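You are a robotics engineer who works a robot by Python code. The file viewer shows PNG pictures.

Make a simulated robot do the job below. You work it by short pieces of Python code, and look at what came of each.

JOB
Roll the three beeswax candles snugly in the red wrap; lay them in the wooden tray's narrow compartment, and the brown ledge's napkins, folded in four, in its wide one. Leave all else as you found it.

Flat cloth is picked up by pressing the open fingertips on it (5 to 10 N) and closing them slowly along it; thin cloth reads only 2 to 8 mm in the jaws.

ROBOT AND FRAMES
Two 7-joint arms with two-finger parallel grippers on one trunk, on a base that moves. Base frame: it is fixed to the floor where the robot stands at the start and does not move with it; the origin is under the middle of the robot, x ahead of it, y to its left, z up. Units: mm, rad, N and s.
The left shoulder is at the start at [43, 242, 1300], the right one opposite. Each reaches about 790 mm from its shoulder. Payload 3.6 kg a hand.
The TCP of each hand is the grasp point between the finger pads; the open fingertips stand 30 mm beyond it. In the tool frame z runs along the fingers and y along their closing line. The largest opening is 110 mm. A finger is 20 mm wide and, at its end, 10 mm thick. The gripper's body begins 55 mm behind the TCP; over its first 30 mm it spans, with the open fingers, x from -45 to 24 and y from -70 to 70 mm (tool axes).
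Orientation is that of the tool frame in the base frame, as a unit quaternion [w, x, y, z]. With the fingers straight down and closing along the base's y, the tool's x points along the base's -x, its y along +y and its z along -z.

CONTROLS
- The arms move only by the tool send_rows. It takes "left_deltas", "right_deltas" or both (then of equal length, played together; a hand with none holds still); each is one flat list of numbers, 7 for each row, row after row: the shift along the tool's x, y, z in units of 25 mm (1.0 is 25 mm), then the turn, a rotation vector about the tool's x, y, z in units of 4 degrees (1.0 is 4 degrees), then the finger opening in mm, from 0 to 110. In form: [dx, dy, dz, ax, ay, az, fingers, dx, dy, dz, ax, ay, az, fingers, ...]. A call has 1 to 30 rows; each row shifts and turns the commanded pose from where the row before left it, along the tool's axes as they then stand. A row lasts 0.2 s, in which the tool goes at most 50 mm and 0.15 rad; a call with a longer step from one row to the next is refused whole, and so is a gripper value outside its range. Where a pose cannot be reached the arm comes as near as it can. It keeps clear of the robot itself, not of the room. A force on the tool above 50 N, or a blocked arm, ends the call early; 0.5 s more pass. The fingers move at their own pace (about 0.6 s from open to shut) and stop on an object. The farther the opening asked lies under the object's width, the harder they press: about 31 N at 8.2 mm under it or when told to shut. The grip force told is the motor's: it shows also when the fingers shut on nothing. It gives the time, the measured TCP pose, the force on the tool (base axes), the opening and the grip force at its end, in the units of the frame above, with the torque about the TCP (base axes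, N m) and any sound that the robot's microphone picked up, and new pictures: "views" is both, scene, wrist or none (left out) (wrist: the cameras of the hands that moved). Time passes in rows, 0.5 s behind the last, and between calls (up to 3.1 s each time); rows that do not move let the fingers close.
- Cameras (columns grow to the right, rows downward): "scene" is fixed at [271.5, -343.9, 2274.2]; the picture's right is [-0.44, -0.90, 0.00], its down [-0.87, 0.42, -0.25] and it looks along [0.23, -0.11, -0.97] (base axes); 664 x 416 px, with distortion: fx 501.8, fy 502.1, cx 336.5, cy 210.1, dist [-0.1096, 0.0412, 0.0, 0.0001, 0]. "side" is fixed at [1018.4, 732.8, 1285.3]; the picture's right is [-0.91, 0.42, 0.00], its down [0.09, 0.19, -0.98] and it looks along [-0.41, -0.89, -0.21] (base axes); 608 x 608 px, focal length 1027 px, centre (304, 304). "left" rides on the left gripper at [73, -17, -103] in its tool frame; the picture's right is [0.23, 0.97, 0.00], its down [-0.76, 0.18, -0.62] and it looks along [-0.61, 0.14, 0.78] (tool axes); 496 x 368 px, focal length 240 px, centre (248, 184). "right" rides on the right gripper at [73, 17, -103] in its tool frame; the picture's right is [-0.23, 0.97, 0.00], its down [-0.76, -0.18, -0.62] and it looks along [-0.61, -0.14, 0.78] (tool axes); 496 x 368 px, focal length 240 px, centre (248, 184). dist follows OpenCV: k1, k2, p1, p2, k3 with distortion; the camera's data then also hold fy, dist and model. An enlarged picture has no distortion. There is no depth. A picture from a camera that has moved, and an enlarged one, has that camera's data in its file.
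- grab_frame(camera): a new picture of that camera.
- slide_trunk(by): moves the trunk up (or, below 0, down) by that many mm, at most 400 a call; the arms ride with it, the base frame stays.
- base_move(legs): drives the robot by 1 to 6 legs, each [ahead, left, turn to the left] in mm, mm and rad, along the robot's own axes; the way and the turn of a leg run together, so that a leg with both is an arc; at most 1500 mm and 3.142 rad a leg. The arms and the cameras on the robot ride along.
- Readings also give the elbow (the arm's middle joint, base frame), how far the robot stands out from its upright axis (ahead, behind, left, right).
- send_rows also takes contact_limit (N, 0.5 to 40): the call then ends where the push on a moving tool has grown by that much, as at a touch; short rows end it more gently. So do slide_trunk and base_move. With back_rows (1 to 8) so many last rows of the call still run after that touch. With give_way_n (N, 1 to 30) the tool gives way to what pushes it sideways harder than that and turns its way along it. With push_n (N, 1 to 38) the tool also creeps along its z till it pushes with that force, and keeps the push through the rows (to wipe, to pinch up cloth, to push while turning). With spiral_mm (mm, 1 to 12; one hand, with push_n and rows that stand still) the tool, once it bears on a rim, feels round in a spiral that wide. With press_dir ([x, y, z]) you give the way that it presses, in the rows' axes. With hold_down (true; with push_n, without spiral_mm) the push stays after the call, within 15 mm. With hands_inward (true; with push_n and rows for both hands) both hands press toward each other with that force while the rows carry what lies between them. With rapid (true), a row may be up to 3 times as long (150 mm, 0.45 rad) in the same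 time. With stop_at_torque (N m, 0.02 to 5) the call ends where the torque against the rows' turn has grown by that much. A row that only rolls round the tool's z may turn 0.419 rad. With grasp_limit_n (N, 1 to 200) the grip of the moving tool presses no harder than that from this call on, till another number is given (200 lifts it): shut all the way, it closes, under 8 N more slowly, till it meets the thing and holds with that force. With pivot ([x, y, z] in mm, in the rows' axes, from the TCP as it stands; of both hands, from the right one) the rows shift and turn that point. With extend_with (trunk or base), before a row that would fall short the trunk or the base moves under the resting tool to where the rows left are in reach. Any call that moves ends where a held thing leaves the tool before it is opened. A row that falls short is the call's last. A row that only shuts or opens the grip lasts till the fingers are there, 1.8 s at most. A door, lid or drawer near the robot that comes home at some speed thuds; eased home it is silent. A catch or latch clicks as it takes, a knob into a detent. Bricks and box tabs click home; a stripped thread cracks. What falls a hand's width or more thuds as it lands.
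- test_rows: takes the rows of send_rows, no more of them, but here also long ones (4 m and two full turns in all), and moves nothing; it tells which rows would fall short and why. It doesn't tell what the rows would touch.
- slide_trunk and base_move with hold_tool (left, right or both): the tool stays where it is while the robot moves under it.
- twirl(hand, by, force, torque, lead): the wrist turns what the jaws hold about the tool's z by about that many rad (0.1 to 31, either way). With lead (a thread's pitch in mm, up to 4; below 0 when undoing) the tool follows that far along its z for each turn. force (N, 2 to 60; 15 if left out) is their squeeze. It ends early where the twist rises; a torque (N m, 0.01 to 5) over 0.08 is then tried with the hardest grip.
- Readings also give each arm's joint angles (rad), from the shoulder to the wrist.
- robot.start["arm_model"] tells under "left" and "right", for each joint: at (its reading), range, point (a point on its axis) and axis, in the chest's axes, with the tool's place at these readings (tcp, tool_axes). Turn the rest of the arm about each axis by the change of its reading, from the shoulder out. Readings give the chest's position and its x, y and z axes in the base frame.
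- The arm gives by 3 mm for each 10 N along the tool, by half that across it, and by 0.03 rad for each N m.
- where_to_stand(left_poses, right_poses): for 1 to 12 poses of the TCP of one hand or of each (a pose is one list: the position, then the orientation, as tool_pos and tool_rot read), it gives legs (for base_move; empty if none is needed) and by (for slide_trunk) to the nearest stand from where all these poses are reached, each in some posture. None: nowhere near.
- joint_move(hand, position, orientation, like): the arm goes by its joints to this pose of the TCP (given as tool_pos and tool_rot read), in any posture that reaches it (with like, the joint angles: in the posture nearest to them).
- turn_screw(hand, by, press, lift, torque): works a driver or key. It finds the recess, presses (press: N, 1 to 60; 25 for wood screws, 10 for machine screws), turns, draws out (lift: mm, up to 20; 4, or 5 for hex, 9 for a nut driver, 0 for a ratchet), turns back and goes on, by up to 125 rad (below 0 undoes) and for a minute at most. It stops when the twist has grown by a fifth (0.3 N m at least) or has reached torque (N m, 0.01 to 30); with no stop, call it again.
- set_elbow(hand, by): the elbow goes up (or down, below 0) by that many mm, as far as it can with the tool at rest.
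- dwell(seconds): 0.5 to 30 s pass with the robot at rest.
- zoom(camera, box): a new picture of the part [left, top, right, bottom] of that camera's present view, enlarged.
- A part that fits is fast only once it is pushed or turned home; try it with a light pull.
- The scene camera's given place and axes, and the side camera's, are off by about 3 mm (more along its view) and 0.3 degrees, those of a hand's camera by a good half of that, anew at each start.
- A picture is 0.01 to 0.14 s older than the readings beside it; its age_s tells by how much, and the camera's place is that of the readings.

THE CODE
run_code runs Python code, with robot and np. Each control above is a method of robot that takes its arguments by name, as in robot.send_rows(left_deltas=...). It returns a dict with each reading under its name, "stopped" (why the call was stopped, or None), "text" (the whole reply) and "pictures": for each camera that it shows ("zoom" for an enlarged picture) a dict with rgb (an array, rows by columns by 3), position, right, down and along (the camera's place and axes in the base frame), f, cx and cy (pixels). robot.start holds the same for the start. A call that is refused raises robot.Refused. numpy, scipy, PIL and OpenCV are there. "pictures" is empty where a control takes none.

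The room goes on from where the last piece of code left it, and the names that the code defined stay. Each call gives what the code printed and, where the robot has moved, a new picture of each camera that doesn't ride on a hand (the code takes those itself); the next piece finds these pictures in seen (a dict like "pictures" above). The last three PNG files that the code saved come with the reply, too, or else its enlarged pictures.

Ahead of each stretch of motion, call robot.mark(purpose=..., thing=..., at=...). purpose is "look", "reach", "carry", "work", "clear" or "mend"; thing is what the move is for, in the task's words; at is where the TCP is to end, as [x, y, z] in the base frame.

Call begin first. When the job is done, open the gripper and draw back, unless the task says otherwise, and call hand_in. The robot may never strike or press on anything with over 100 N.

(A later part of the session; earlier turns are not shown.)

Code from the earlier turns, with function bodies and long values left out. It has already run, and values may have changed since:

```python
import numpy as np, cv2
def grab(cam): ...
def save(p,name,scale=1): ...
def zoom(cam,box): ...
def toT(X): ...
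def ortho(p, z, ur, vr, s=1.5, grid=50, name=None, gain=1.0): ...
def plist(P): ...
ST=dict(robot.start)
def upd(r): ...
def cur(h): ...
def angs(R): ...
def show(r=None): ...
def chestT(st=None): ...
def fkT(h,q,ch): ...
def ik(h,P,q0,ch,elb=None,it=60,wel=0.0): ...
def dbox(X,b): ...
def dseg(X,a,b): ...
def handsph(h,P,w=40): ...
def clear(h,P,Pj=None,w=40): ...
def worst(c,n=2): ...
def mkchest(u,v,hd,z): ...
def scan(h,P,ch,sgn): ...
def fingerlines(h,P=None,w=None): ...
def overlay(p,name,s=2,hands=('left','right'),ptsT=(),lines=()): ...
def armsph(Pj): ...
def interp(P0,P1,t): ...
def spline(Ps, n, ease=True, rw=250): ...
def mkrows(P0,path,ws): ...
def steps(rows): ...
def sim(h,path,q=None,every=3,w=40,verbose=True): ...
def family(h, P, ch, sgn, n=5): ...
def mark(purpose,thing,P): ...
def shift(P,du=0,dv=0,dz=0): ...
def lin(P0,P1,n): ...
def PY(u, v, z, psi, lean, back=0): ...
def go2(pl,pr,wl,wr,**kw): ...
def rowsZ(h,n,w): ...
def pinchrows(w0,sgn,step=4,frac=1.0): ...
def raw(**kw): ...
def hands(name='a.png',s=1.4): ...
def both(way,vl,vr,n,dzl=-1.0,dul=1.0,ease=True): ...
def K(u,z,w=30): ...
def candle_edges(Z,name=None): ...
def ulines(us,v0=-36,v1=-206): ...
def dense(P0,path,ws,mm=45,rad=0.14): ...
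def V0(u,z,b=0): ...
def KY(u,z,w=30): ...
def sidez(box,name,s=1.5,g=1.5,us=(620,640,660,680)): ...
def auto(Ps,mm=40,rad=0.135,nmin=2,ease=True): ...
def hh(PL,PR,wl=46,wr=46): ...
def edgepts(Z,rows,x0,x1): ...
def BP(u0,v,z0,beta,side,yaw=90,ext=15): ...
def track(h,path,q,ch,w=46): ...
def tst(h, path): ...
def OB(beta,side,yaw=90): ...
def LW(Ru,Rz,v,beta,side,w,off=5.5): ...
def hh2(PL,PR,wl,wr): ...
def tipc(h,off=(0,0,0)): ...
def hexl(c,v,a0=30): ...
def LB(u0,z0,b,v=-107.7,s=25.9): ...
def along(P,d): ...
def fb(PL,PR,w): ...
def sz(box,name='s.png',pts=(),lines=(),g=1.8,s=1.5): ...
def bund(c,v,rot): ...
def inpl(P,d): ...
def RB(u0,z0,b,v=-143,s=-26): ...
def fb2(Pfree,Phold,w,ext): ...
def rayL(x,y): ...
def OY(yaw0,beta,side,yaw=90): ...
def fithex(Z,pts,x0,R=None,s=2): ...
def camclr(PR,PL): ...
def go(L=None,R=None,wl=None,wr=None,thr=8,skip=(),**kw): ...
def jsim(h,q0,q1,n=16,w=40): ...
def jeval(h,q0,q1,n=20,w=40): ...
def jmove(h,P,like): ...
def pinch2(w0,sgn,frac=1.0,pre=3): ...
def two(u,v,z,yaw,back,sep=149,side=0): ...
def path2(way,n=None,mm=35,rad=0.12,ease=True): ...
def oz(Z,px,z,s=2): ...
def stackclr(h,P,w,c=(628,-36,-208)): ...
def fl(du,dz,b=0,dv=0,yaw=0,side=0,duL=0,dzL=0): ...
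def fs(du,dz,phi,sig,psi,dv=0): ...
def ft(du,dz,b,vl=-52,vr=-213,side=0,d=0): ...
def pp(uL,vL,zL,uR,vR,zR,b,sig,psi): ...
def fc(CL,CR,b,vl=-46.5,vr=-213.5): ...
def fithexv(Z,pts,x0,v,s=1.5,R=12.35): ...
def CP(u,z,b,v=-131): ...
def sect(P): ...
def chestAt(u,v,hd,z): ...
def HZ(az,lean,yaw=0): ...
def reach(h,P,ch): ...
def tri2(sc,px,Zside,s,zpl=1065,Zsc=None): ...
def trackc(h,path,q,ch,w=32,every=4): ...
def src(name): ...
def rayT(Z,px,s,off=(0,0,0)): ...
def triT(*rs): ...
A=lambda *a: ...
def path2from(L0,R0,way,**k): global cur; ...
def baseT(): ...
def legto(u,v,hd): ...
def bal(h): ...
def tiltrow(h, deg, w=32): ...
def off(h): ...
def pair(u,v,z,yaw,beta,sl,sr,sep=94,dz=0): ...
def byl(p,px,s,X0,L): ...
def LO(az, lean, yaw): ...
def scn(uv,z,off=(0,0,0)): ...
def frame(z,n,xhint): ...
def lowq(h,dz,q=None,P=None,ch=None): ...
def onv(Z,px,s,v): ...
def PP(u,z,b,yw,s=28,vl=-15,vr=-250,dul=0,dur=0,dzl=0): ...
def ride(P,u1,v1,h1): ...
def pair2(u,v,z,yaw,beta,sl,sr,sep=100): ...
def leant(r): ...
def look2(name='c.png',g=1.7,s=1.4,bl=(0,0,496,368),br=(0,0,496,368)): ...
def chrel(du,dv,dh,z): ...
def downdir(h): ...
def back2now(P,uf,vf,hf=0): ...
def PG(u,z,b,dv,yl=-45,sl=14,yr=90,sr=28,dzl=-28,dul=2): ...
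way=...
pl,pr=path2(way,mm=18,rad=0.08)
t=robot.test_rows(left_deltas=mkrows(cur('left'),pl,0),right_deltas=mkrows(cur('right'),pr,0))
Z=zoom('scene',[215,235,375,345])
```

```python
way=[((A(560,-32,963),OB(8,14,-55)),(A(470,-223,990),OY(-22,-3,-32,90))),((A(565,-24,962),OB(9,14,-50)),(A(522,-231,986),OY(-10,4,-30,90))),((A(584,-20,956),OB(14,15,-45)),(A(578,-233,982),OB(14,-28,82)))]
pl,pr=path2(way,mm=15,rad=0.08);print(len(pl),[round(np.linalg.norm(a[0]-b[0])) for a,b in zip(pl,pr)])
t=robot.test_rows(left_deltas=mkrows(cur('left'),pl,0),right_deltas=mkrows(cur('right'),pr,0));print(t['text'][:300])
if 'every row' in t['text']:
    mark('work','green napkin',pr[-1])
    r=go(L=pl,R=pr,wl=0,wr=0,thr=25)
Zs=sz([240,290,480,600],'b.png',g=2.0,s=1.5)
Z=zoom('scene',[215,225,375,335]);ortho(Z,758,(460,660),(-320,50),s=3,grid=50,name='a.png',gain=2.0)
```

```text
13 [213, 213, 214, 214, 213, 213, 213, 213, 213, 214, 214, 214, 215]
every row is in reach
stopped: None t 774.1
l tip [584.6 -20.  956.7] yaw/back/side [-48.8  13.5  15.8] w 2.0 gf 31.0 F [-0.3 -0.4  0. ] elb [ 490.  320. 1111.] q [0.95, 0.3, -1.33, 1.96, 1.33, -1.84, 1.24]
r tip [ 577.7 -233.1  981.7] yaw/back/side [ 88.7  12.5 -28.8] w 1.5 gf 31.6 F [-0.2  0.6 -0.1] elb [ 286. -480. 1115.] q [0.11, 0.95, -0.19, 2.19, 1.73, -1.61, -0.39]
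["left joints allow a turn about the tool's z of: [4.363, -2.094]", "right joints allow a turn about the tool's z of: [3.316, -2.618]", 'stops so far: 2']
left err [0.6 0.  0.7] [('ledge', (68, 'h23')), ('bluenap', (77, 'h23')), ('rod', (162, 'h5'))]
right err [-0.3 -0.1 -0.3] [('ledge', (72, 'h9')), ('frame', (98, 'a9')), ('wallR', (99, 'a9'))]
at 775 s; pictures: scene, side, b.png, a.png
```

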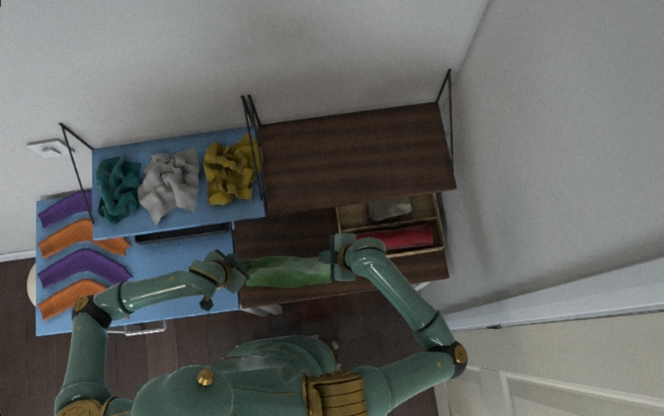

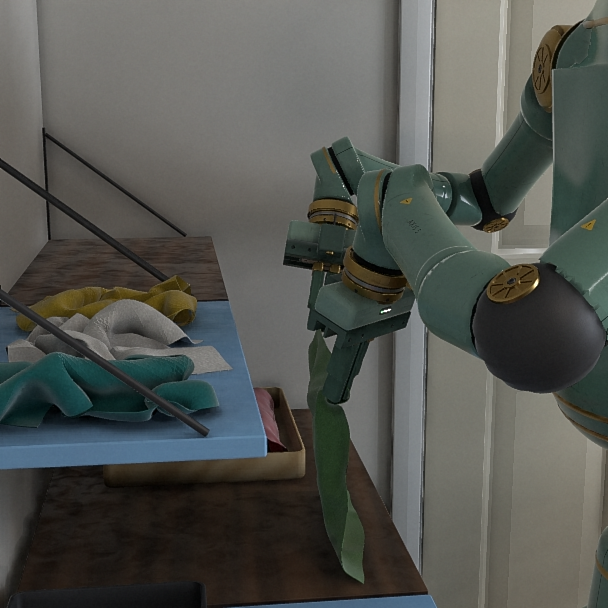

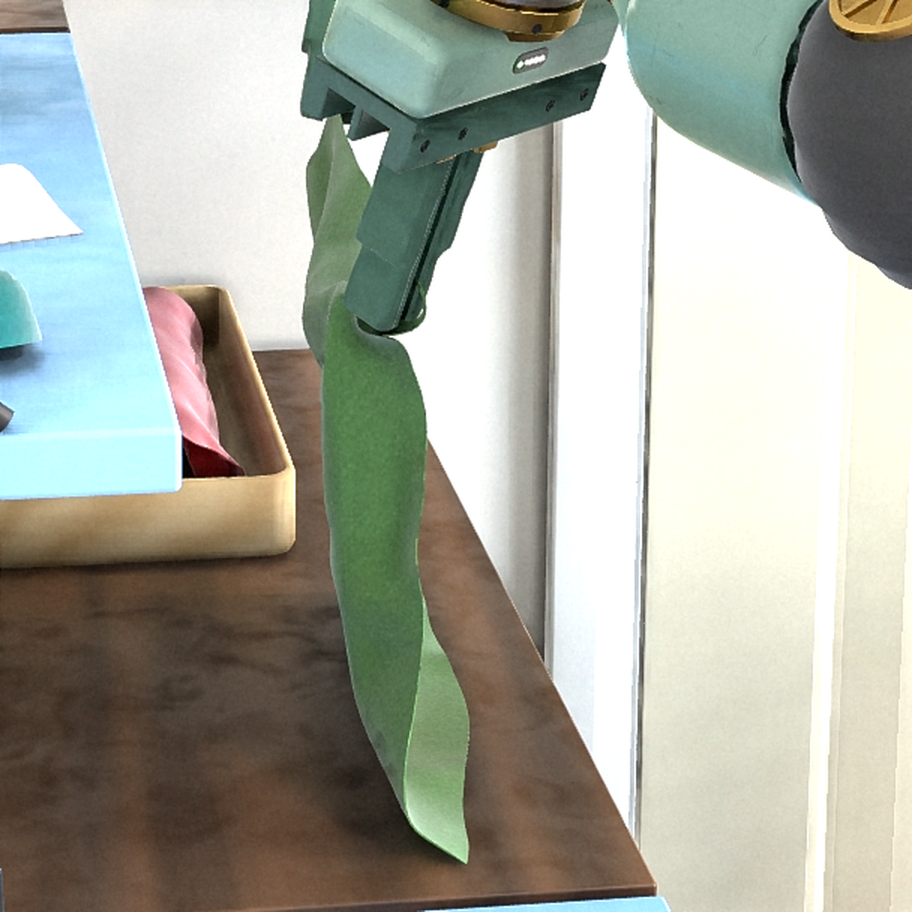

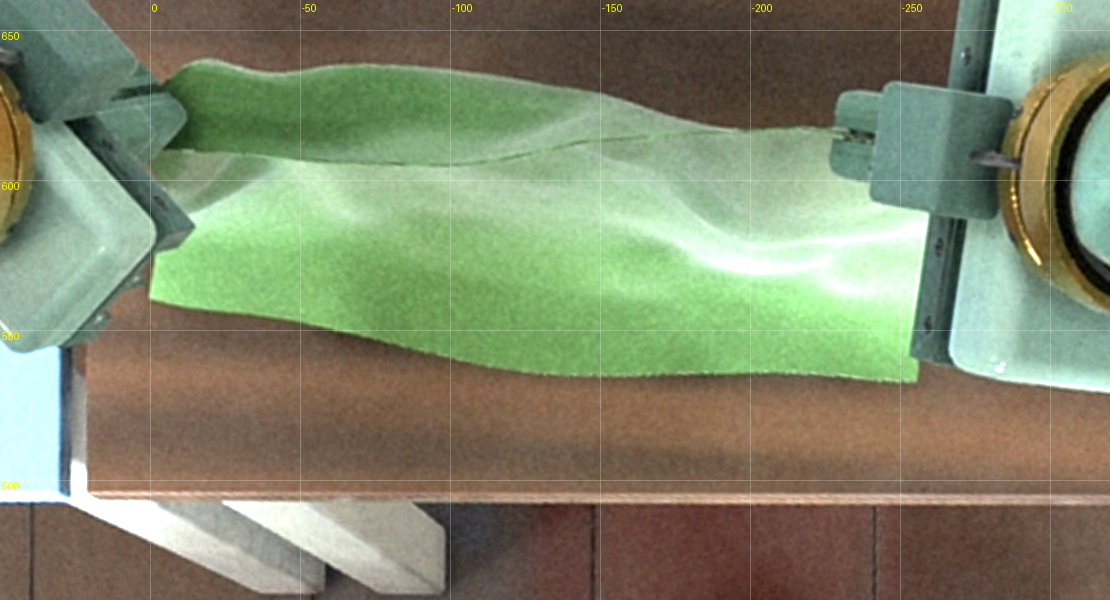

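```python
way=[((A(614,-22,934),OB(20,17,-45)),(A(604,-235,961),OB(19,-28,77))),((A(654,-26,894),OB(27,20,-45)),(A(640,-238,922),OB(26,-28,69))),((A(695,-30,848),OB(31,22,-45)),(A(678,-242,876),OB(32,-28,63)))]
pl,pr=path2(way,mm=16,rad=0.07);print(len(pl),[round(np.linalg.norm(a[0]-b[0])) for a,b in zip(pl,pr)])
ql=sim('left',pl,w=2,every=4);qr=sim('right',pr,w=2,every=4)
t=robot.test_rows(left_deltas=mkrows(cur('left'),pl,0),right_deltas=mkrows(cur('right'),pr,0));print(t['text'][:300])
if 'every row' in t['text']:
    mark('work','green napkin',pr[-1])
    r=go(L=pl,R=pr,wl=0,wr=0,thr=18)
Z=zoom('scene',[225,205,365,315]);ortho(Z,757,(480,720),(-310,40),s=3,grid=50,name='a.png',gain=2.0)
Zs=sz([150,400,450,608],'b.png',g=2.0,s=1.5)
hands('c.png')
```

```text
13 [215, 215, 215, 215, 215, 215, 214, 214, 214, 214, 214, 214, 215]
0 [590. -20. 953.] e0 elb [ 488.  320. 1108.] [0.94, 0.31, -1.32, 1.95, 1.28, -1.81, 1.21] [('ledge', (64, 'h23')), ('bluenap', (73, 'h23'))]
4 [627. -23. 922.] e0 elb [ 474.  323. 1093.] [0.87, 0.32, -1.33, 1.85, 1.02, -1.59, 1.03] [('ledge', (41, 'h23')), ('bluenap', (55, 'h23'))]
8 [668. -27. 879.] e0 elb [ 464.  319. 1082.] [0.83, 0.3, -1.36, 1.65, 0.79, -1.27, 0.84] [('ledge', (36, 'h24')), ('bluenap', (54, 'h24'))]
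12 [695. -30. 848.] e0 elb [ 463.  307. 1078.] [0.82, 0.26, -1.38, 1.48, 0.68, -1.06, 0.73] [('ledge', (48, 'h0')), ('bluenap', (60, 'h0'))]
left min [('ledge', (34, 'h24', 7)), ('bluenap', (51, 'h24', 6)), ('bin', (119, 'h25', 12)), ('rod', (131, 'h5', 8))]
0 [ 583. -233.  978.] e0 elb [ 285. -477. 1111.] [0.11, 0.93, -0.19, 2.17, 1.71, -1.6, -0.4] [('ledge', (67, 'h9')), ('frame', (101, 'a9'))]
4 [ 616. -236.  949.] e0 elb [ 284. -453. 1082.] [0.1, 0.81, -0.18, 2.06, 1.56, -1.51, -0.48] [('ledge', (42, 'h7')), ('frame', (124, 'a9'))]
8 [ 653. -239.  907.] e0 elb [ 284. -418. 1051.] [0.09, 0.66, -0.17, 1.89, 1.4, -1.37, -0.62] [('ledge', (27, 'h7')), ('roll', (138, 'h3'))]
12 [ 678. -242.  876.] e0 elb [ 290. -395. 1036.] [0.12, 0.57, -0.16, 1.74, 1.34, -1.25, -0.76] [('ledge', (32, 'h8')), ('roll', (98, 'h3'))]
right min [('ledge', (25, 'h8', 9)), ('roll', (98, 'h3', 12)), ('frame', (101, 'a9', 0)), ('wallR', (103, 'a9', 0))]
every row is in reach
stopped: None t 778.0
l tip [694.6 -29.5 847.5] yaw/back/side [-57.4  28.6  25.3] w 2.0 gf 31.0 F [-0.3 -0.5  0.2] elb [ 463.  307. 1078.] q [0.81, 0.26, -1.38, 1.48, 0.68, -1.06, 0.74]
r tip [ 677.9 -241.1  876.1] yaw/back/side [ 79.5  27.8 -32. ] w 1.5 gf 31.3 F [0.2 0.5 0.2] elb [ 290. -398. 1038.] q [0.12, 0.58, -0.18, 1.74, 1.34, -1.24, -0.75]
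["left joints allow a turn about the tool's z of: [4.887, -2.443]", "right joints allow a turn about the tool's z of: [4.014, -2.269]", 'stops so far: 2']
left err [-0.4  0.5 -0.5] [('ledge', (49, 'h0')), ('bluenap', (61, 'h0')), ('bin', (119, 'h25'))]
right err [-0.1  0.9  0.1] [('ledge', (31, 'h8')), ('roll', (98, 'h3')), ('tray', (109, 'h3'))]
at 778 s; pictures: scene, side, a.png, b.png, c.png
```

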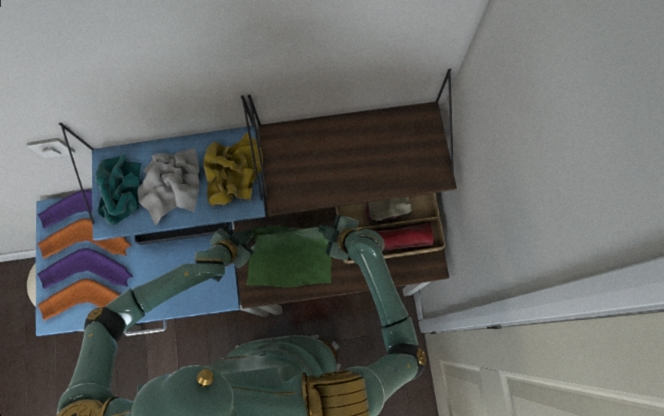

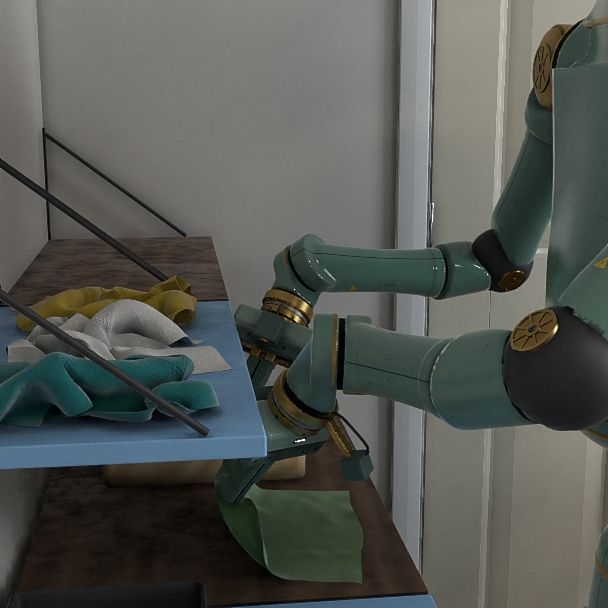

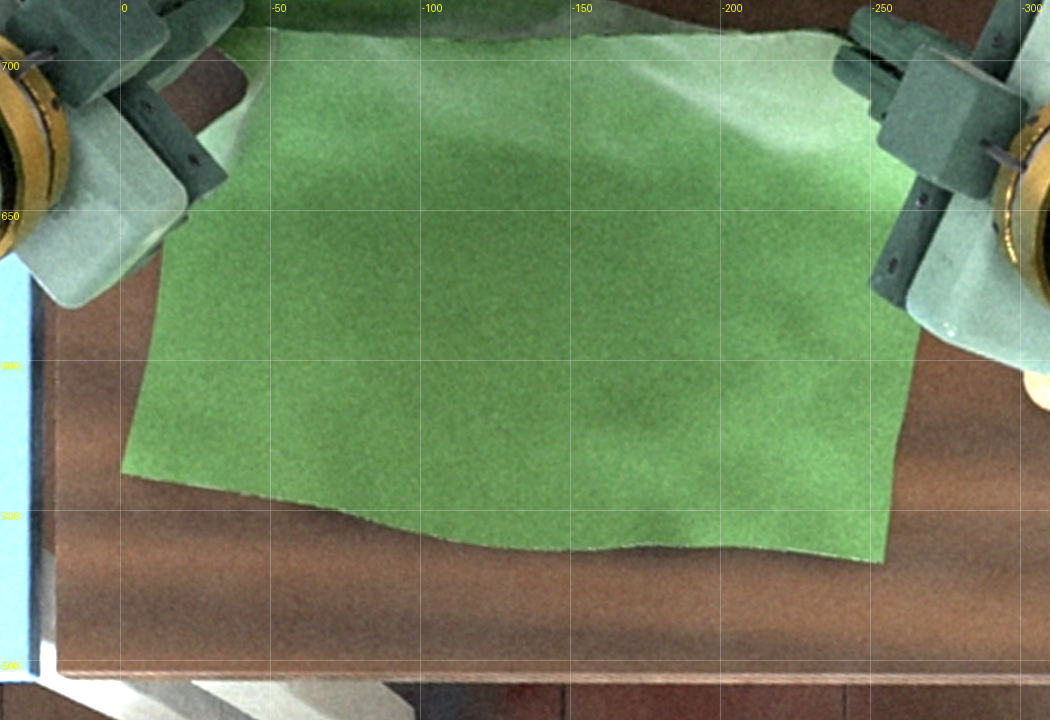

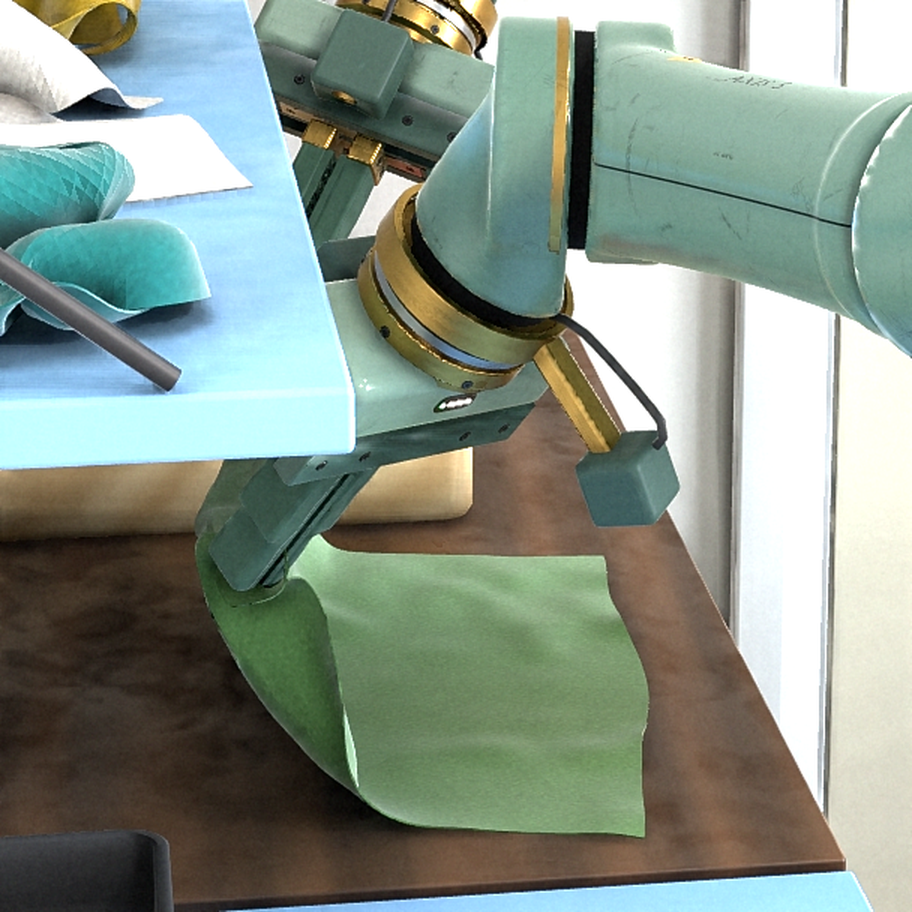

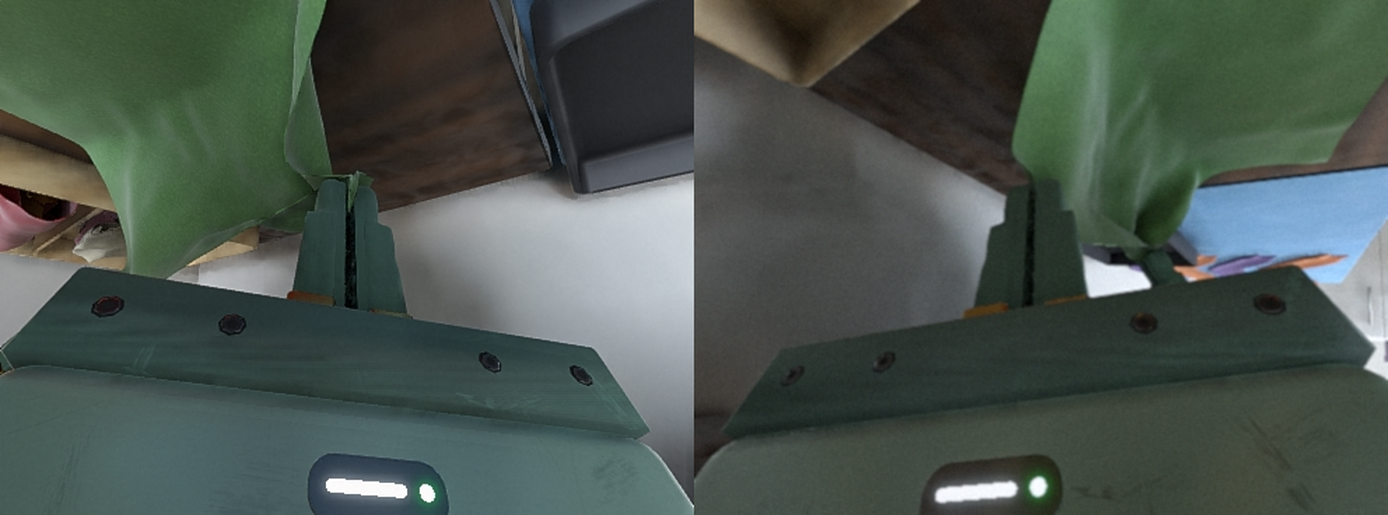

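```python
for n in ['go','raw','path2','path2from','auto','OB','OY','pair','cur','pinch2','bal','mark','sz','hands','look2','ortho','leant','sim']:
    try:
        print(src(n))
    except Exception as e:
        print(n,'ERR',e)
```

```text
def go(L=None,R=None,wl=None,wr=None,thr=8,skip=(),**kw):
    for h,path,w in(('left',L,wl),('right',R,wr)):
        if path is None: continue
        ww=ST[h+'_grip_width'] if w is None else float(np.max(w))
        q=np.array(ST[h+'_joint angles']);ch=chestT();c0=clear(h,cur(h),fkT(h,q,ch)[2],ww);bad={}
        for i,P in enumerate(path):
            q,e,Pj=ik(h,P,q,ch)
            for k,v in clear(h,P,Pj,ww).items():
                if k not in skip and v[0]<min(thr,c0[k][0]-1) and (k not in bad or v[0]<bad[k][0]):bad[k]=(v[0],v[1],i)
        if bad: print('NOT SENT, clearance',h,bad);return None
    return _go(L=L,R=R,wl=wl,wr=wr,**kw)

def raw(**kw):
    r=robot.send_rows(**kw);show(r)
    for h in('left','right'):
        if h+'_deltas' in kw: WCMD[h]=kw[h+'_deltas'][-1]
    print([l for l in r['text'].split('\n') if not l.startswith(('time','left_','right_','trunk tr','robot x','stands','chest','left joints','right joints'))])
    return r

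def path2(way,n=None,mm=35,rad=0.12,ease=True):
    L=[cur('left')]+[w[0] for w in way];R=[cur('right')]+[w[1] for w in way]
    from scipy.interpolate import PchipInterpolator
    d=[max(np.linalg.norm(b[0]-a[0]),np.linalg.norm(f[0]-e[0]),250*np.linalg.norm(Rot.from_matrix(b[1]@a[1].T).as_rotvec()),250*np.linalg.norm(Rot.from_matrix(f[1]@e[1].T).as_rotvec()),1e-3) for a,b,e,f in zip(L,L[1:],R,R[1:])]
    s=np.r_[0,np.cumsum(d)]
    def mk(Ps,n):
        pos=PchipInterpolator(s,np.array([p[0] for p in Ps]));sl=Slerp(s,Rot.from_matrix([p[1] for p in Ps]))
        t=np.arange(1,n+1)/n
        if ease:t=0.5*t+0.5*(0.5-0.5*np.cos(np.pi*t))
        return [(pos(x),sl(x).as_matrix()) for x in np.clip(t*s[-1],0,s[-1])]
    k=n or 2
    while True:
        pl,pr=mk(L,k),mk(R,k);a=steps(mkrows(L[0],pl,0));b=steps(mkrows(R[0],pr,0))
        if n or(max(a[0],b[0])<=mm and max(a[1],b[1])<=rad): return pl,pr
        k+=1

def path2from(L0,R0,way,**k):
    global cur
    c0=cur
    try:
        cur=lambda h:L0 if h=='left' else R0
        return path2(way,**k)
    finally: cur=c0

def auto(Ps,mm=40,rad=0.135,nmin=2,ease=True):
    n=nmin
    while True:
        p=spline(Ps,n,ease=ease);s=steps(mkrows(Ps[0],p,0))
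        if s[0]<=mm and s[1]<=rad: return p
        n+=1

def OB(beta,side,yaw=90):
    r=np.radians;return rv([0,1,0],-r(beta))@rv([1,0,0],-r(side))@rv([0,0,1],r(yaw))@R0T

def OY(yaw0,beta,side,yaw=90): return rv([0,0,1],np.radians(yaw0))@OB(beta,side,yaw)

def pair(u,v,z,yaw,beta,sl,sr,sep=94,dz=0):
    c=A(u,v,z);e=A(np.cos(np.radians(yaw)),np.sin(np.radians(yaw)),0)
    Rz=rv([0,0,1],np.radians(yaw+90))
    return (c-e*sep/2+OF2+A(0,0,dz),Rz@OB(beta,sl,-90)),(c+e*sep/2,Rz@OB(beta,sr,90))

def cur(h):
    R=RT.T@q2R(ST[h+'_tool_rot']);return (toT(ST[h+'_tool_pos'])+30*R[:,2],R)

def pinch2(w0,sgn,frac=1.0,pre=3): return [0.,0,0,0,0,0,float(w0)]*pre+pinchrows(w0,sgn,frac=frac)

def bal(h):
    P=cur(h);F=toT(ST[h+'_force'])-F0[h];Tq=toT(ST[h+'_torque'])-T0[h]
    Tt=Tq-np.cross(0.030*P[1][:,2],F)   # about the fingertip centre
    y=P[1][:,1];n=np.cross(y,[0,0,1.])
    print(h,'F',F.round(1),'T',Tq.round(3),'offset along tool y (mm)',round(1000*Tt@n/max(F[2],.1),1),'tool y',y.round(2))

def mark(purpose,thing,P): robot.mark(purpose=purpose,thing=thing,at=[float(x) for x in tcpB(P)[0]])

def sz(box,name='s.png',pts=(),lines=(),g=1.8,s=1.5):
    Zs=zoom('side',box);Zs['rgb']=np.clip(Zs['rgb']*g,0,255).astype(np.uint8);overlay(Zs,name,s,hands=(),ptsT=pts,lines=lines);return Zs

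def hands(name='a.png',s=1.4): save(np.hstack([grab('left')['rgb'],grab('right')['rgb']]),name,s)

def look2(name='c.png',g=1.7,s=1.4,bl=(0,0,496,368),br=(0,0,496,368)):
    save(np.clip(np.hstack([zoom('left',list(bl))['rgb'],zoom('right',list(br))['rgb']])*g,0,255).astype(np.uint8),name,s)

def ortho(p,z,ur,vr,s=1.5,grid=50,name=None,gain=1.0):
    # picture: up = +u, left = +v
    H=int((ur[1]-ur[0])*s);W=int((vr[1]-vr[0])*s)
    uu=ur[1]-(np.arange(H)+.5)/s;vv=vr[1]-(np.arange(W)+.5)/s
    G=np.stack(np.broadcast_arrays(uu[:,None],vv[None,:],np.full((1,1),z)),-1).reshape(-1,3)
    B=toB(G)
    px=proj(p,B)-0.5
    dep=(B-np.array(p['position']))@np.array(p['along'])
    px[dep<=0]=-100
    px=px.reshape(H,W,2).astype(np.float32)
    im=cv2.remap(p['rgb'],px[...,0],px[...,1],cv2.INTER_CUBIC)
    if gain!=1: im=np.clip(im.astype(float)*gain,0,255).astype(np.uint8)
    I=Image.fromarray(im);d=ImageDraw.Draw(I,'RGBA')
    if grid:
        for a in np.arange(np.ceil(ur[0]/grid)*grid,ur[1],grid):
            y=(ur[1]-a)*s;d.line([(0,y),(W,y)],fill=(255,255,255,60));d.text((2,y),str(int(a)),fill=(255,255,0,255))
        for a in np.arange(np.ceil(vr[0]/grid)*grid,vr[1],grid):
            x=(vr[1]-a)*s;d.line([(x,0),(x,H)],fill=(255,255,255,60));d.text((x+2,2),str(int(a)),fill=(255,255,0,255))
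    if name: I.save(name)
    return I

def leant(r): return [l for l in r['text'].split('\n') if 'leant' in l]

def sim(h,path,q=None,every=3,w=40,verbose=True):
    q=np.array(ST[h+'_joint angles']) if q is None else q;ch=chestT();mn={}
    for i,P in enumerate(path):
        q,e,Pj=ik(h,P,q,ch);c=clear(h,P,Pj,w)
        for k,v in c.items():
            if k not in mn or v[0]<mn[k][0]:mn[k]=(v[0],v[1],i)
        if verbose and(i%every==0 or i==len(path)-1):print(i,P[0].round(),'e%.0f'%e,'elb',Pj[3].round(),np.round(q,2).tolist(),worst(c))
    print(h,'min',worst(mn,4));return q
at 778 s; pictures: none, as the robot has not moved
```

```python
for h in ('left','right'):
    P=cur(h);print(h,P[0].round(1),ST[h+'_grip_width'],toT(ST[h+'_elbow']).round() if h+'_elbow' in ST else None)
print(list(ST.keys()))
Zs=zoom('scene',[225,205,365,315])
ortho(Zs,757,(480,800),(-330,70),s=2.2,grid=25,name='a.png',gain=1.5)
save(grab('side')['rgb'],'b.png',1.5)
look2('c.png')
```

```text
left [694.6 -29.5 847.5] 2.0 [ 463.  307. 1078.]
right [ 677.9 -241.1  876.1] 1.5 [ 290. -398. 1038.]
['stopped', 'text', 'time', 'left_tool_pos', 'left_tool_rot', 'left_force', 'left_torque', 'left_grip_width', 'left_finger_force', 'left_joint angles', 'left_elbow', 'right_tool_pos', 'right_tool_rot', 'right_force', 'right_torque', 'right_grip_width', 'right_finger_force', 'right_joint angles', 'right_elbow', 'trunk travel left (down, up)', 'robot x, y, heading', 'stands out', 'chest position', 'chest axes', 'pictures', 'arm_model', 'the right hand was carried 14.0 mm aside', "left joints allow a turn about the tool's z of", "right joints allow a turn about the tool's z of", 'stopped in row 4 (right hand)', 'left_mean force', 'right_mean force', 'stopped in row 7 (right hand)', 'stopped in row 9 (right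 hand)', 'stopped in row 5 (right hand)', 'stopped in row 3 (left hand)', 'stopped in row 8 (left hand)', 'stopped in row 6 (right hand)', 'the left forearm leant on something, up to 13 N', 'the left forearm leant on something, up to 10 N', 'stopped in row 6 (left hand)', 'the left forearm leant on something, up to 18 N', 'left hand out of reach, approached as far as the arm can', 'the left forearm leant on something, up to 21 N', 'stops so far', 'stopped (left hand)', 'the left forearm leant on something, up to 31 N', 'left_still pressing with']
at 778 s; pictures: a.png, b.png, c.png
```

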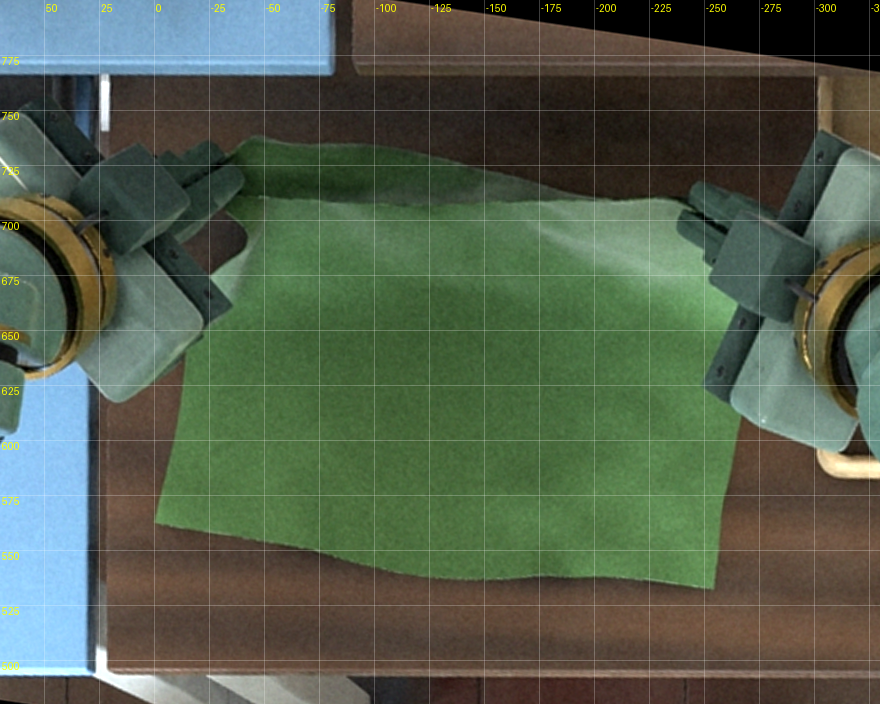

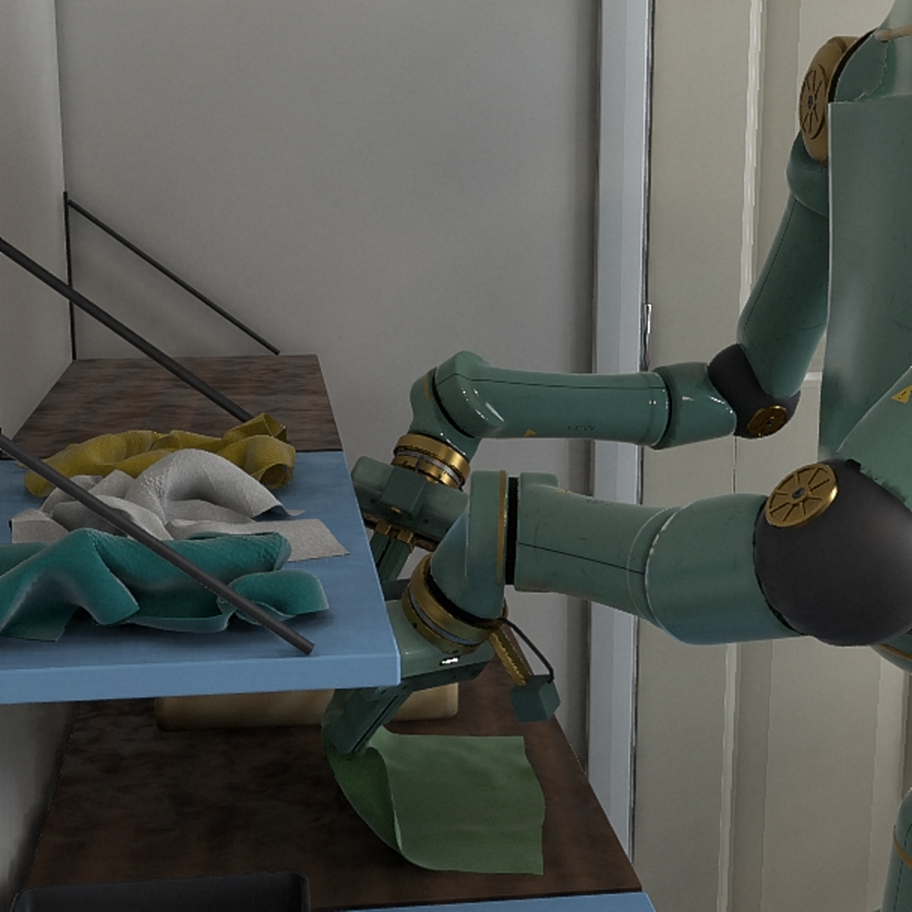

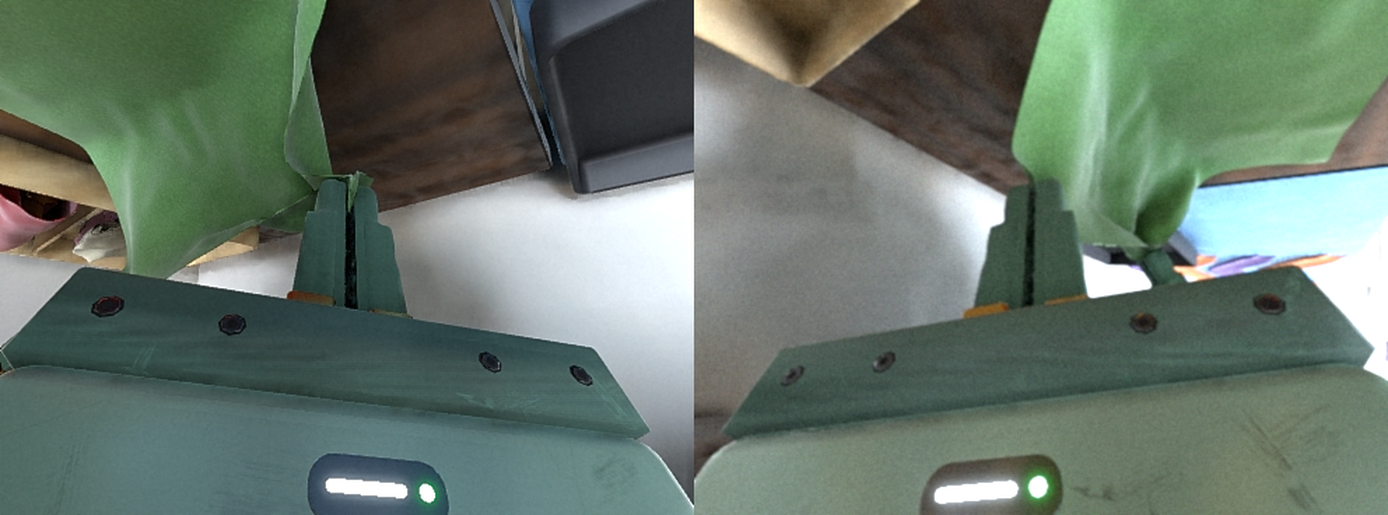

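```python
sz([190,450,310,590],'a.png',g=2.2,s=1.5)
save(np.clip(zoom('left',[170,0,330,170])['rgb']*1.4,0,255).astype(np.uint8),'b.png',1.6)
save(np.clip(zoom('right',[200,60,400,220])['rgb']*1.4,0,255).astype(np.uint8),'c.png',1.6)
```

```text
at 778 s; pictures: a.png, b.png, c.png
```

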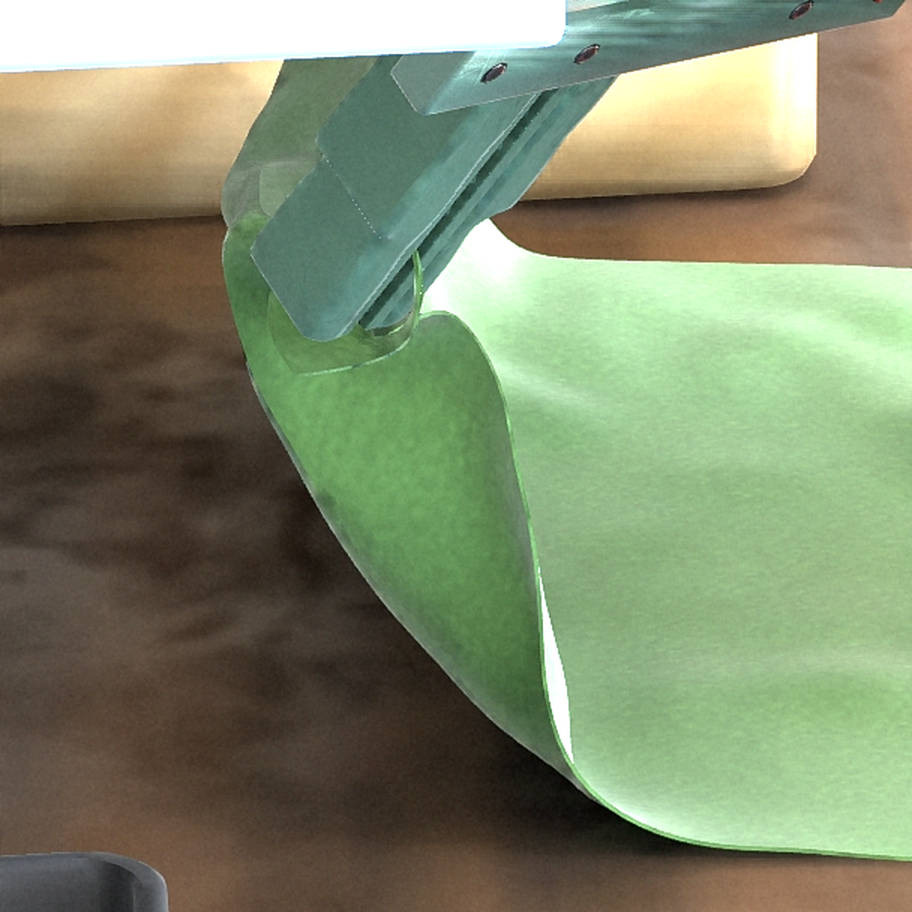

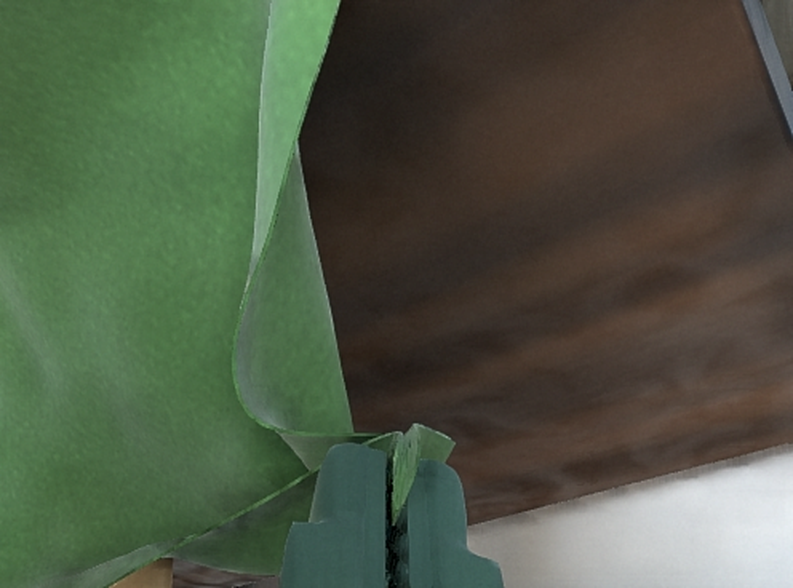

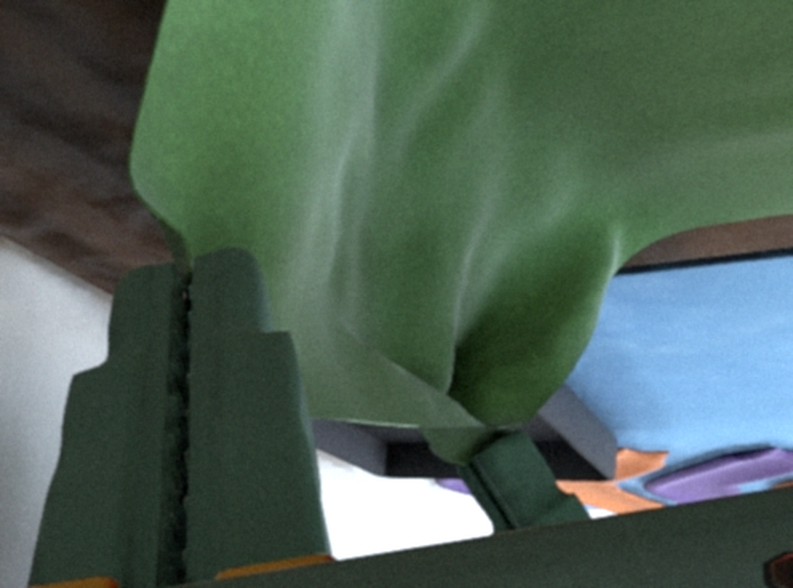

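```python
way=[((A(680,-28,842),OB(32,24,-72)),(A(652,-241,868),OB(30,-29,72))),
     ((A(654,-27,824),OB(33,26,-92)),(A(619,-240.5,842),OB(28,-30,78)))]
pl,pr=path2(way,mm=14,rad=0.10)
print(len(pl));ql=sim('left',pl,w=2);qr=sim('right',pr,w=2)
way2=[((A(622,-26,797),OB(33,27,-96)),(A(581,-240,806),OB(25,-30,80))),((A(597,-26,776),OB(33,27,-96)),(A(552,-239.5,777),OB(24,-30,80)))]
pl2,pr2=path2from(pl[-1],pr[-1],way2,mm=14)
sim('left',pl2,q=ql,w=2);sim('right',pr2,q=qr,w=2)
print(cur('left')[1].round(2))
```

```text
11
0 [694. -29. 847.] e0 elb [ 464.  309. 1079.] [0.82, 0.27, -1.39, 1.48, 0.68, -1.04, 0.7] [('ledge', (50, 'h0')), ('bluenap', (61, 'h0'))]
3 [688. -29. 845.] e0 elb [ 470.  315. 1087.] [0.86, 0.29, -1.47, 1.5, 0.65, -1.0, 0.54] [('ledge', (54, 'h24')), ('bluenap', (69, 'h0'))]
6 [676. -28. 840.] e0 elb [ 475.  323. 1095.] [0.9, 0.32, -1.58, 1.53, 0.59, -0.94, 0.36] [('ledge', (59, 'h24')), ('bluenap', (78, 'h24'))]
9 [658. -27. 827.] e0 elb [ 474.  328. 1096.] [0.91, 0.33, -1.66, 1.56, 0.49, -0.89, 0.24] [('ledge', (79, 'h24')), ('table', (98, 'h9'))]
10 [654. -27. 824.] e0 elb [ 474.  329. 1096.] [0.91, 0.34, -1.68, 1.56, 0.47, -0.88, 0.22] [('ledge', (85, 'h24')), ('table', (94, 'h9'))]
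left min [('ledge', (50, 'h0', 0)), ('bluenap', (61, 'h0', 0)), ('table', (94, 'h9', 10)), ('bin', (120, 'h25', 0))]
0 [ 676. -241.  876.] e0 elb [ 290. -398. 1039.] [0.12, 0.59, -0.18, 1.74, 1.34, -1.24, -0.76] [('ledge', (32, 'h8')), ('roll', (98, 'h3'))]
3 [ 665. -241.  873.] e0 elb [ 282. -403. 1041.] [0.09, 0.61, -0.18, 1.76, 1.36, -1.24, -0.83] [('ledge', (38, 'h8')), ('roll', (98, 'h3'))]
6 [ 646. -241.  865.] e0 elb [ 268. -408. 1043.] [0.03, 0.63, -0.17, 1.79, 1.37, -1.22, -0.93] [('ledge', (55, 'h8')), ('roll', (94, 'h3'))]
9 [ 624. -241.  846.] e0 elb [ 252. -409. 1043.] [-0.03, 0.63, -0.17, 1.79, 1.38, -1.18, -1.04] [('ledge', (81, 'h8')), ('roll', (84, 'h3'))]
10 [ 619. -240.  842.] e0 elb [ 248. -409. 1043.] [-0.05, 0.63, -0.17, 1.79, 1.38, -1.17, -1.06] [('roll', (82, 'h3')), ('tray', (85, 'h3'))]
right min [('ledge', (32, 'h8', 0)), ('roll', (82, 'h3', 10)), ('tray', (85, 'h3', 10)), ('table', (121, 'h25', 10))]
0 [650. -27. 821.] e0 elb [ 471.  330. 1093.] [0.9, 0.34, -1.68, 1.56, 0.45, -0.88, 0.22] [('ledge', (90, 'h24')), ('table', (90, 'h9'))]
3 [630. -26. 803.] e0 elb [ 460.  332. 1083.] [0.85, 0.34, -1.7, 1.57, 0.36, -0.86, 0.22] [('table', (72, 'h9')), ('ledge', (117, 'h24'))]
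6 [607. -26. 784.] e0 elb [ 446.  331. 1069.] [0.79, 0.34, -1.71, 1.56, 0.27, -0.85, 0.25] [('table', (53, 'h9')), ('bin', (135, 'h25'))]
8 [597. -26. 776.] e0 elb [ 439.  331. 1063.] [0.76, 0.34, -1.71, 1.55, 0.23, -0.85, 0.26] [('table', (45, 'h9')), ('bin', (138, 'h25'))]
left min [('table', (45, 'h9', 8)), ('ledge', (90, 'h24', 0)), ('bluenap', (108, 'h24', 0)), ('bin', (129, 'h25', 2))]
0 [ 614. -240.  838.] e0 elb [ 245. -409. 1043.] [-0.06, 0.63, -0.17, 1.79, 1.38, -1.16, -1.07] [('roll', (81, 'h3')), ('tray', (83, 'h3'))]
3 [ 590. -240.  815.] e0 elb [ 229. -407. 1042.] [-0.12, 0.62, -0.17, 1.78, 1.36, -1.13, -1.13] [('roll', (73, 'h13')), ('tray', (74, 'h17'))]
6 [ 563. -240.  788.] e0 elb [ 211. -402. 1040.] [-0.19, 0.6, -0.16, 1.75, 1.35, -1.08, -1.21] [('roll', (56, 'h9')), ('tray', (59, 'h13'))]
8 [ 552. -239.  777.] e0 elb [ 203. -399. 1040.] [-0.21, 0.59, -0.16, 1.74, 1.34, -1.05, -1.24] [('roll', (50, 'h9')), ('tray', (52, 'h9'))]
right min [('roll', (50, 'h9', 8)), ('tray', (52, 'h9', 8)), ('table', (66, 'h3', 8)), ('ledge', (93, 'h8', 0))]
[[-0.5  0.7  0.5]
 [ 0.7  0.7 -0.4]
 [-0.6  0.1 -0.8]]
at 778 s; pictures: none, as the robot has not moved
```

```python
way=[((A(680,-29.5,842),OB(32,24,-72)),(A(652,-241,868),OB(30,-29,72))),
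     ((A(654,-29,824),OB(33,26,-92)),(A(619,-240.5,842),OB(28,-30,78)))]
pl,pr=path2(way,mm=14,rad=0.10)
mark('work','green napkin, first fold',(A(597,-28,776),OB(33,27,-96)))
r=go(L=pl,R=pr,wl=0,wr=0)
if r is not None:
    print(leant(r))
    Zs=zoom('scene',[225,205,365,315])
    ortho(Zs,757,(480,800),(-330,70),s=2.2,grid=25,name='a.png',gain=1.5)
    sz([190,430,390,600],'b.png',g=2.0,s=1.5)
    look2('c.png')
```

```text
stopped: None t 780.9
l tip [653.8 -29.1 823.5] yaw/back/side [-108.1   29.3   30.2] w 2.0 gf 31.0 F [-0.3 -1.8  0.2] elb [ 472.  328. 1093.] q [0.9, 0.33, -1.66, 1.56, 0.48, -0.89, 0.2]
r tip [ 618.9 -240.3  841.9] yaw/back/side [ 92.4  24.  -33.5] w 1.5 gf 31.2 F [0.3 1.8 0. ] elb [ 247. -408. 1041.] q [-0.05, 0.62, -0.16, 1.79, 1.38, -1.17, -1.06]
["left joints allow a turn about the tool's z of: [4.363, -2.967]", "right joints allow a turn about the tool's z of: [4.189, -1.92]", 'stops so far: 2']
left err [-0.2 -0.1 -0.5] [('ledge', (85, 'h24')), ('table', (94, 'h9')), ('bluenap', (103, 'h24'))]
right err [-0.1  0.2 -0.1] [('roll', (82, 'h3')), ('tray', (85, 'h3')), ('ledge', (88, 'h8'))]
[]
at 781 s; pictures: scene, side, a.png, b.png, c.png
```

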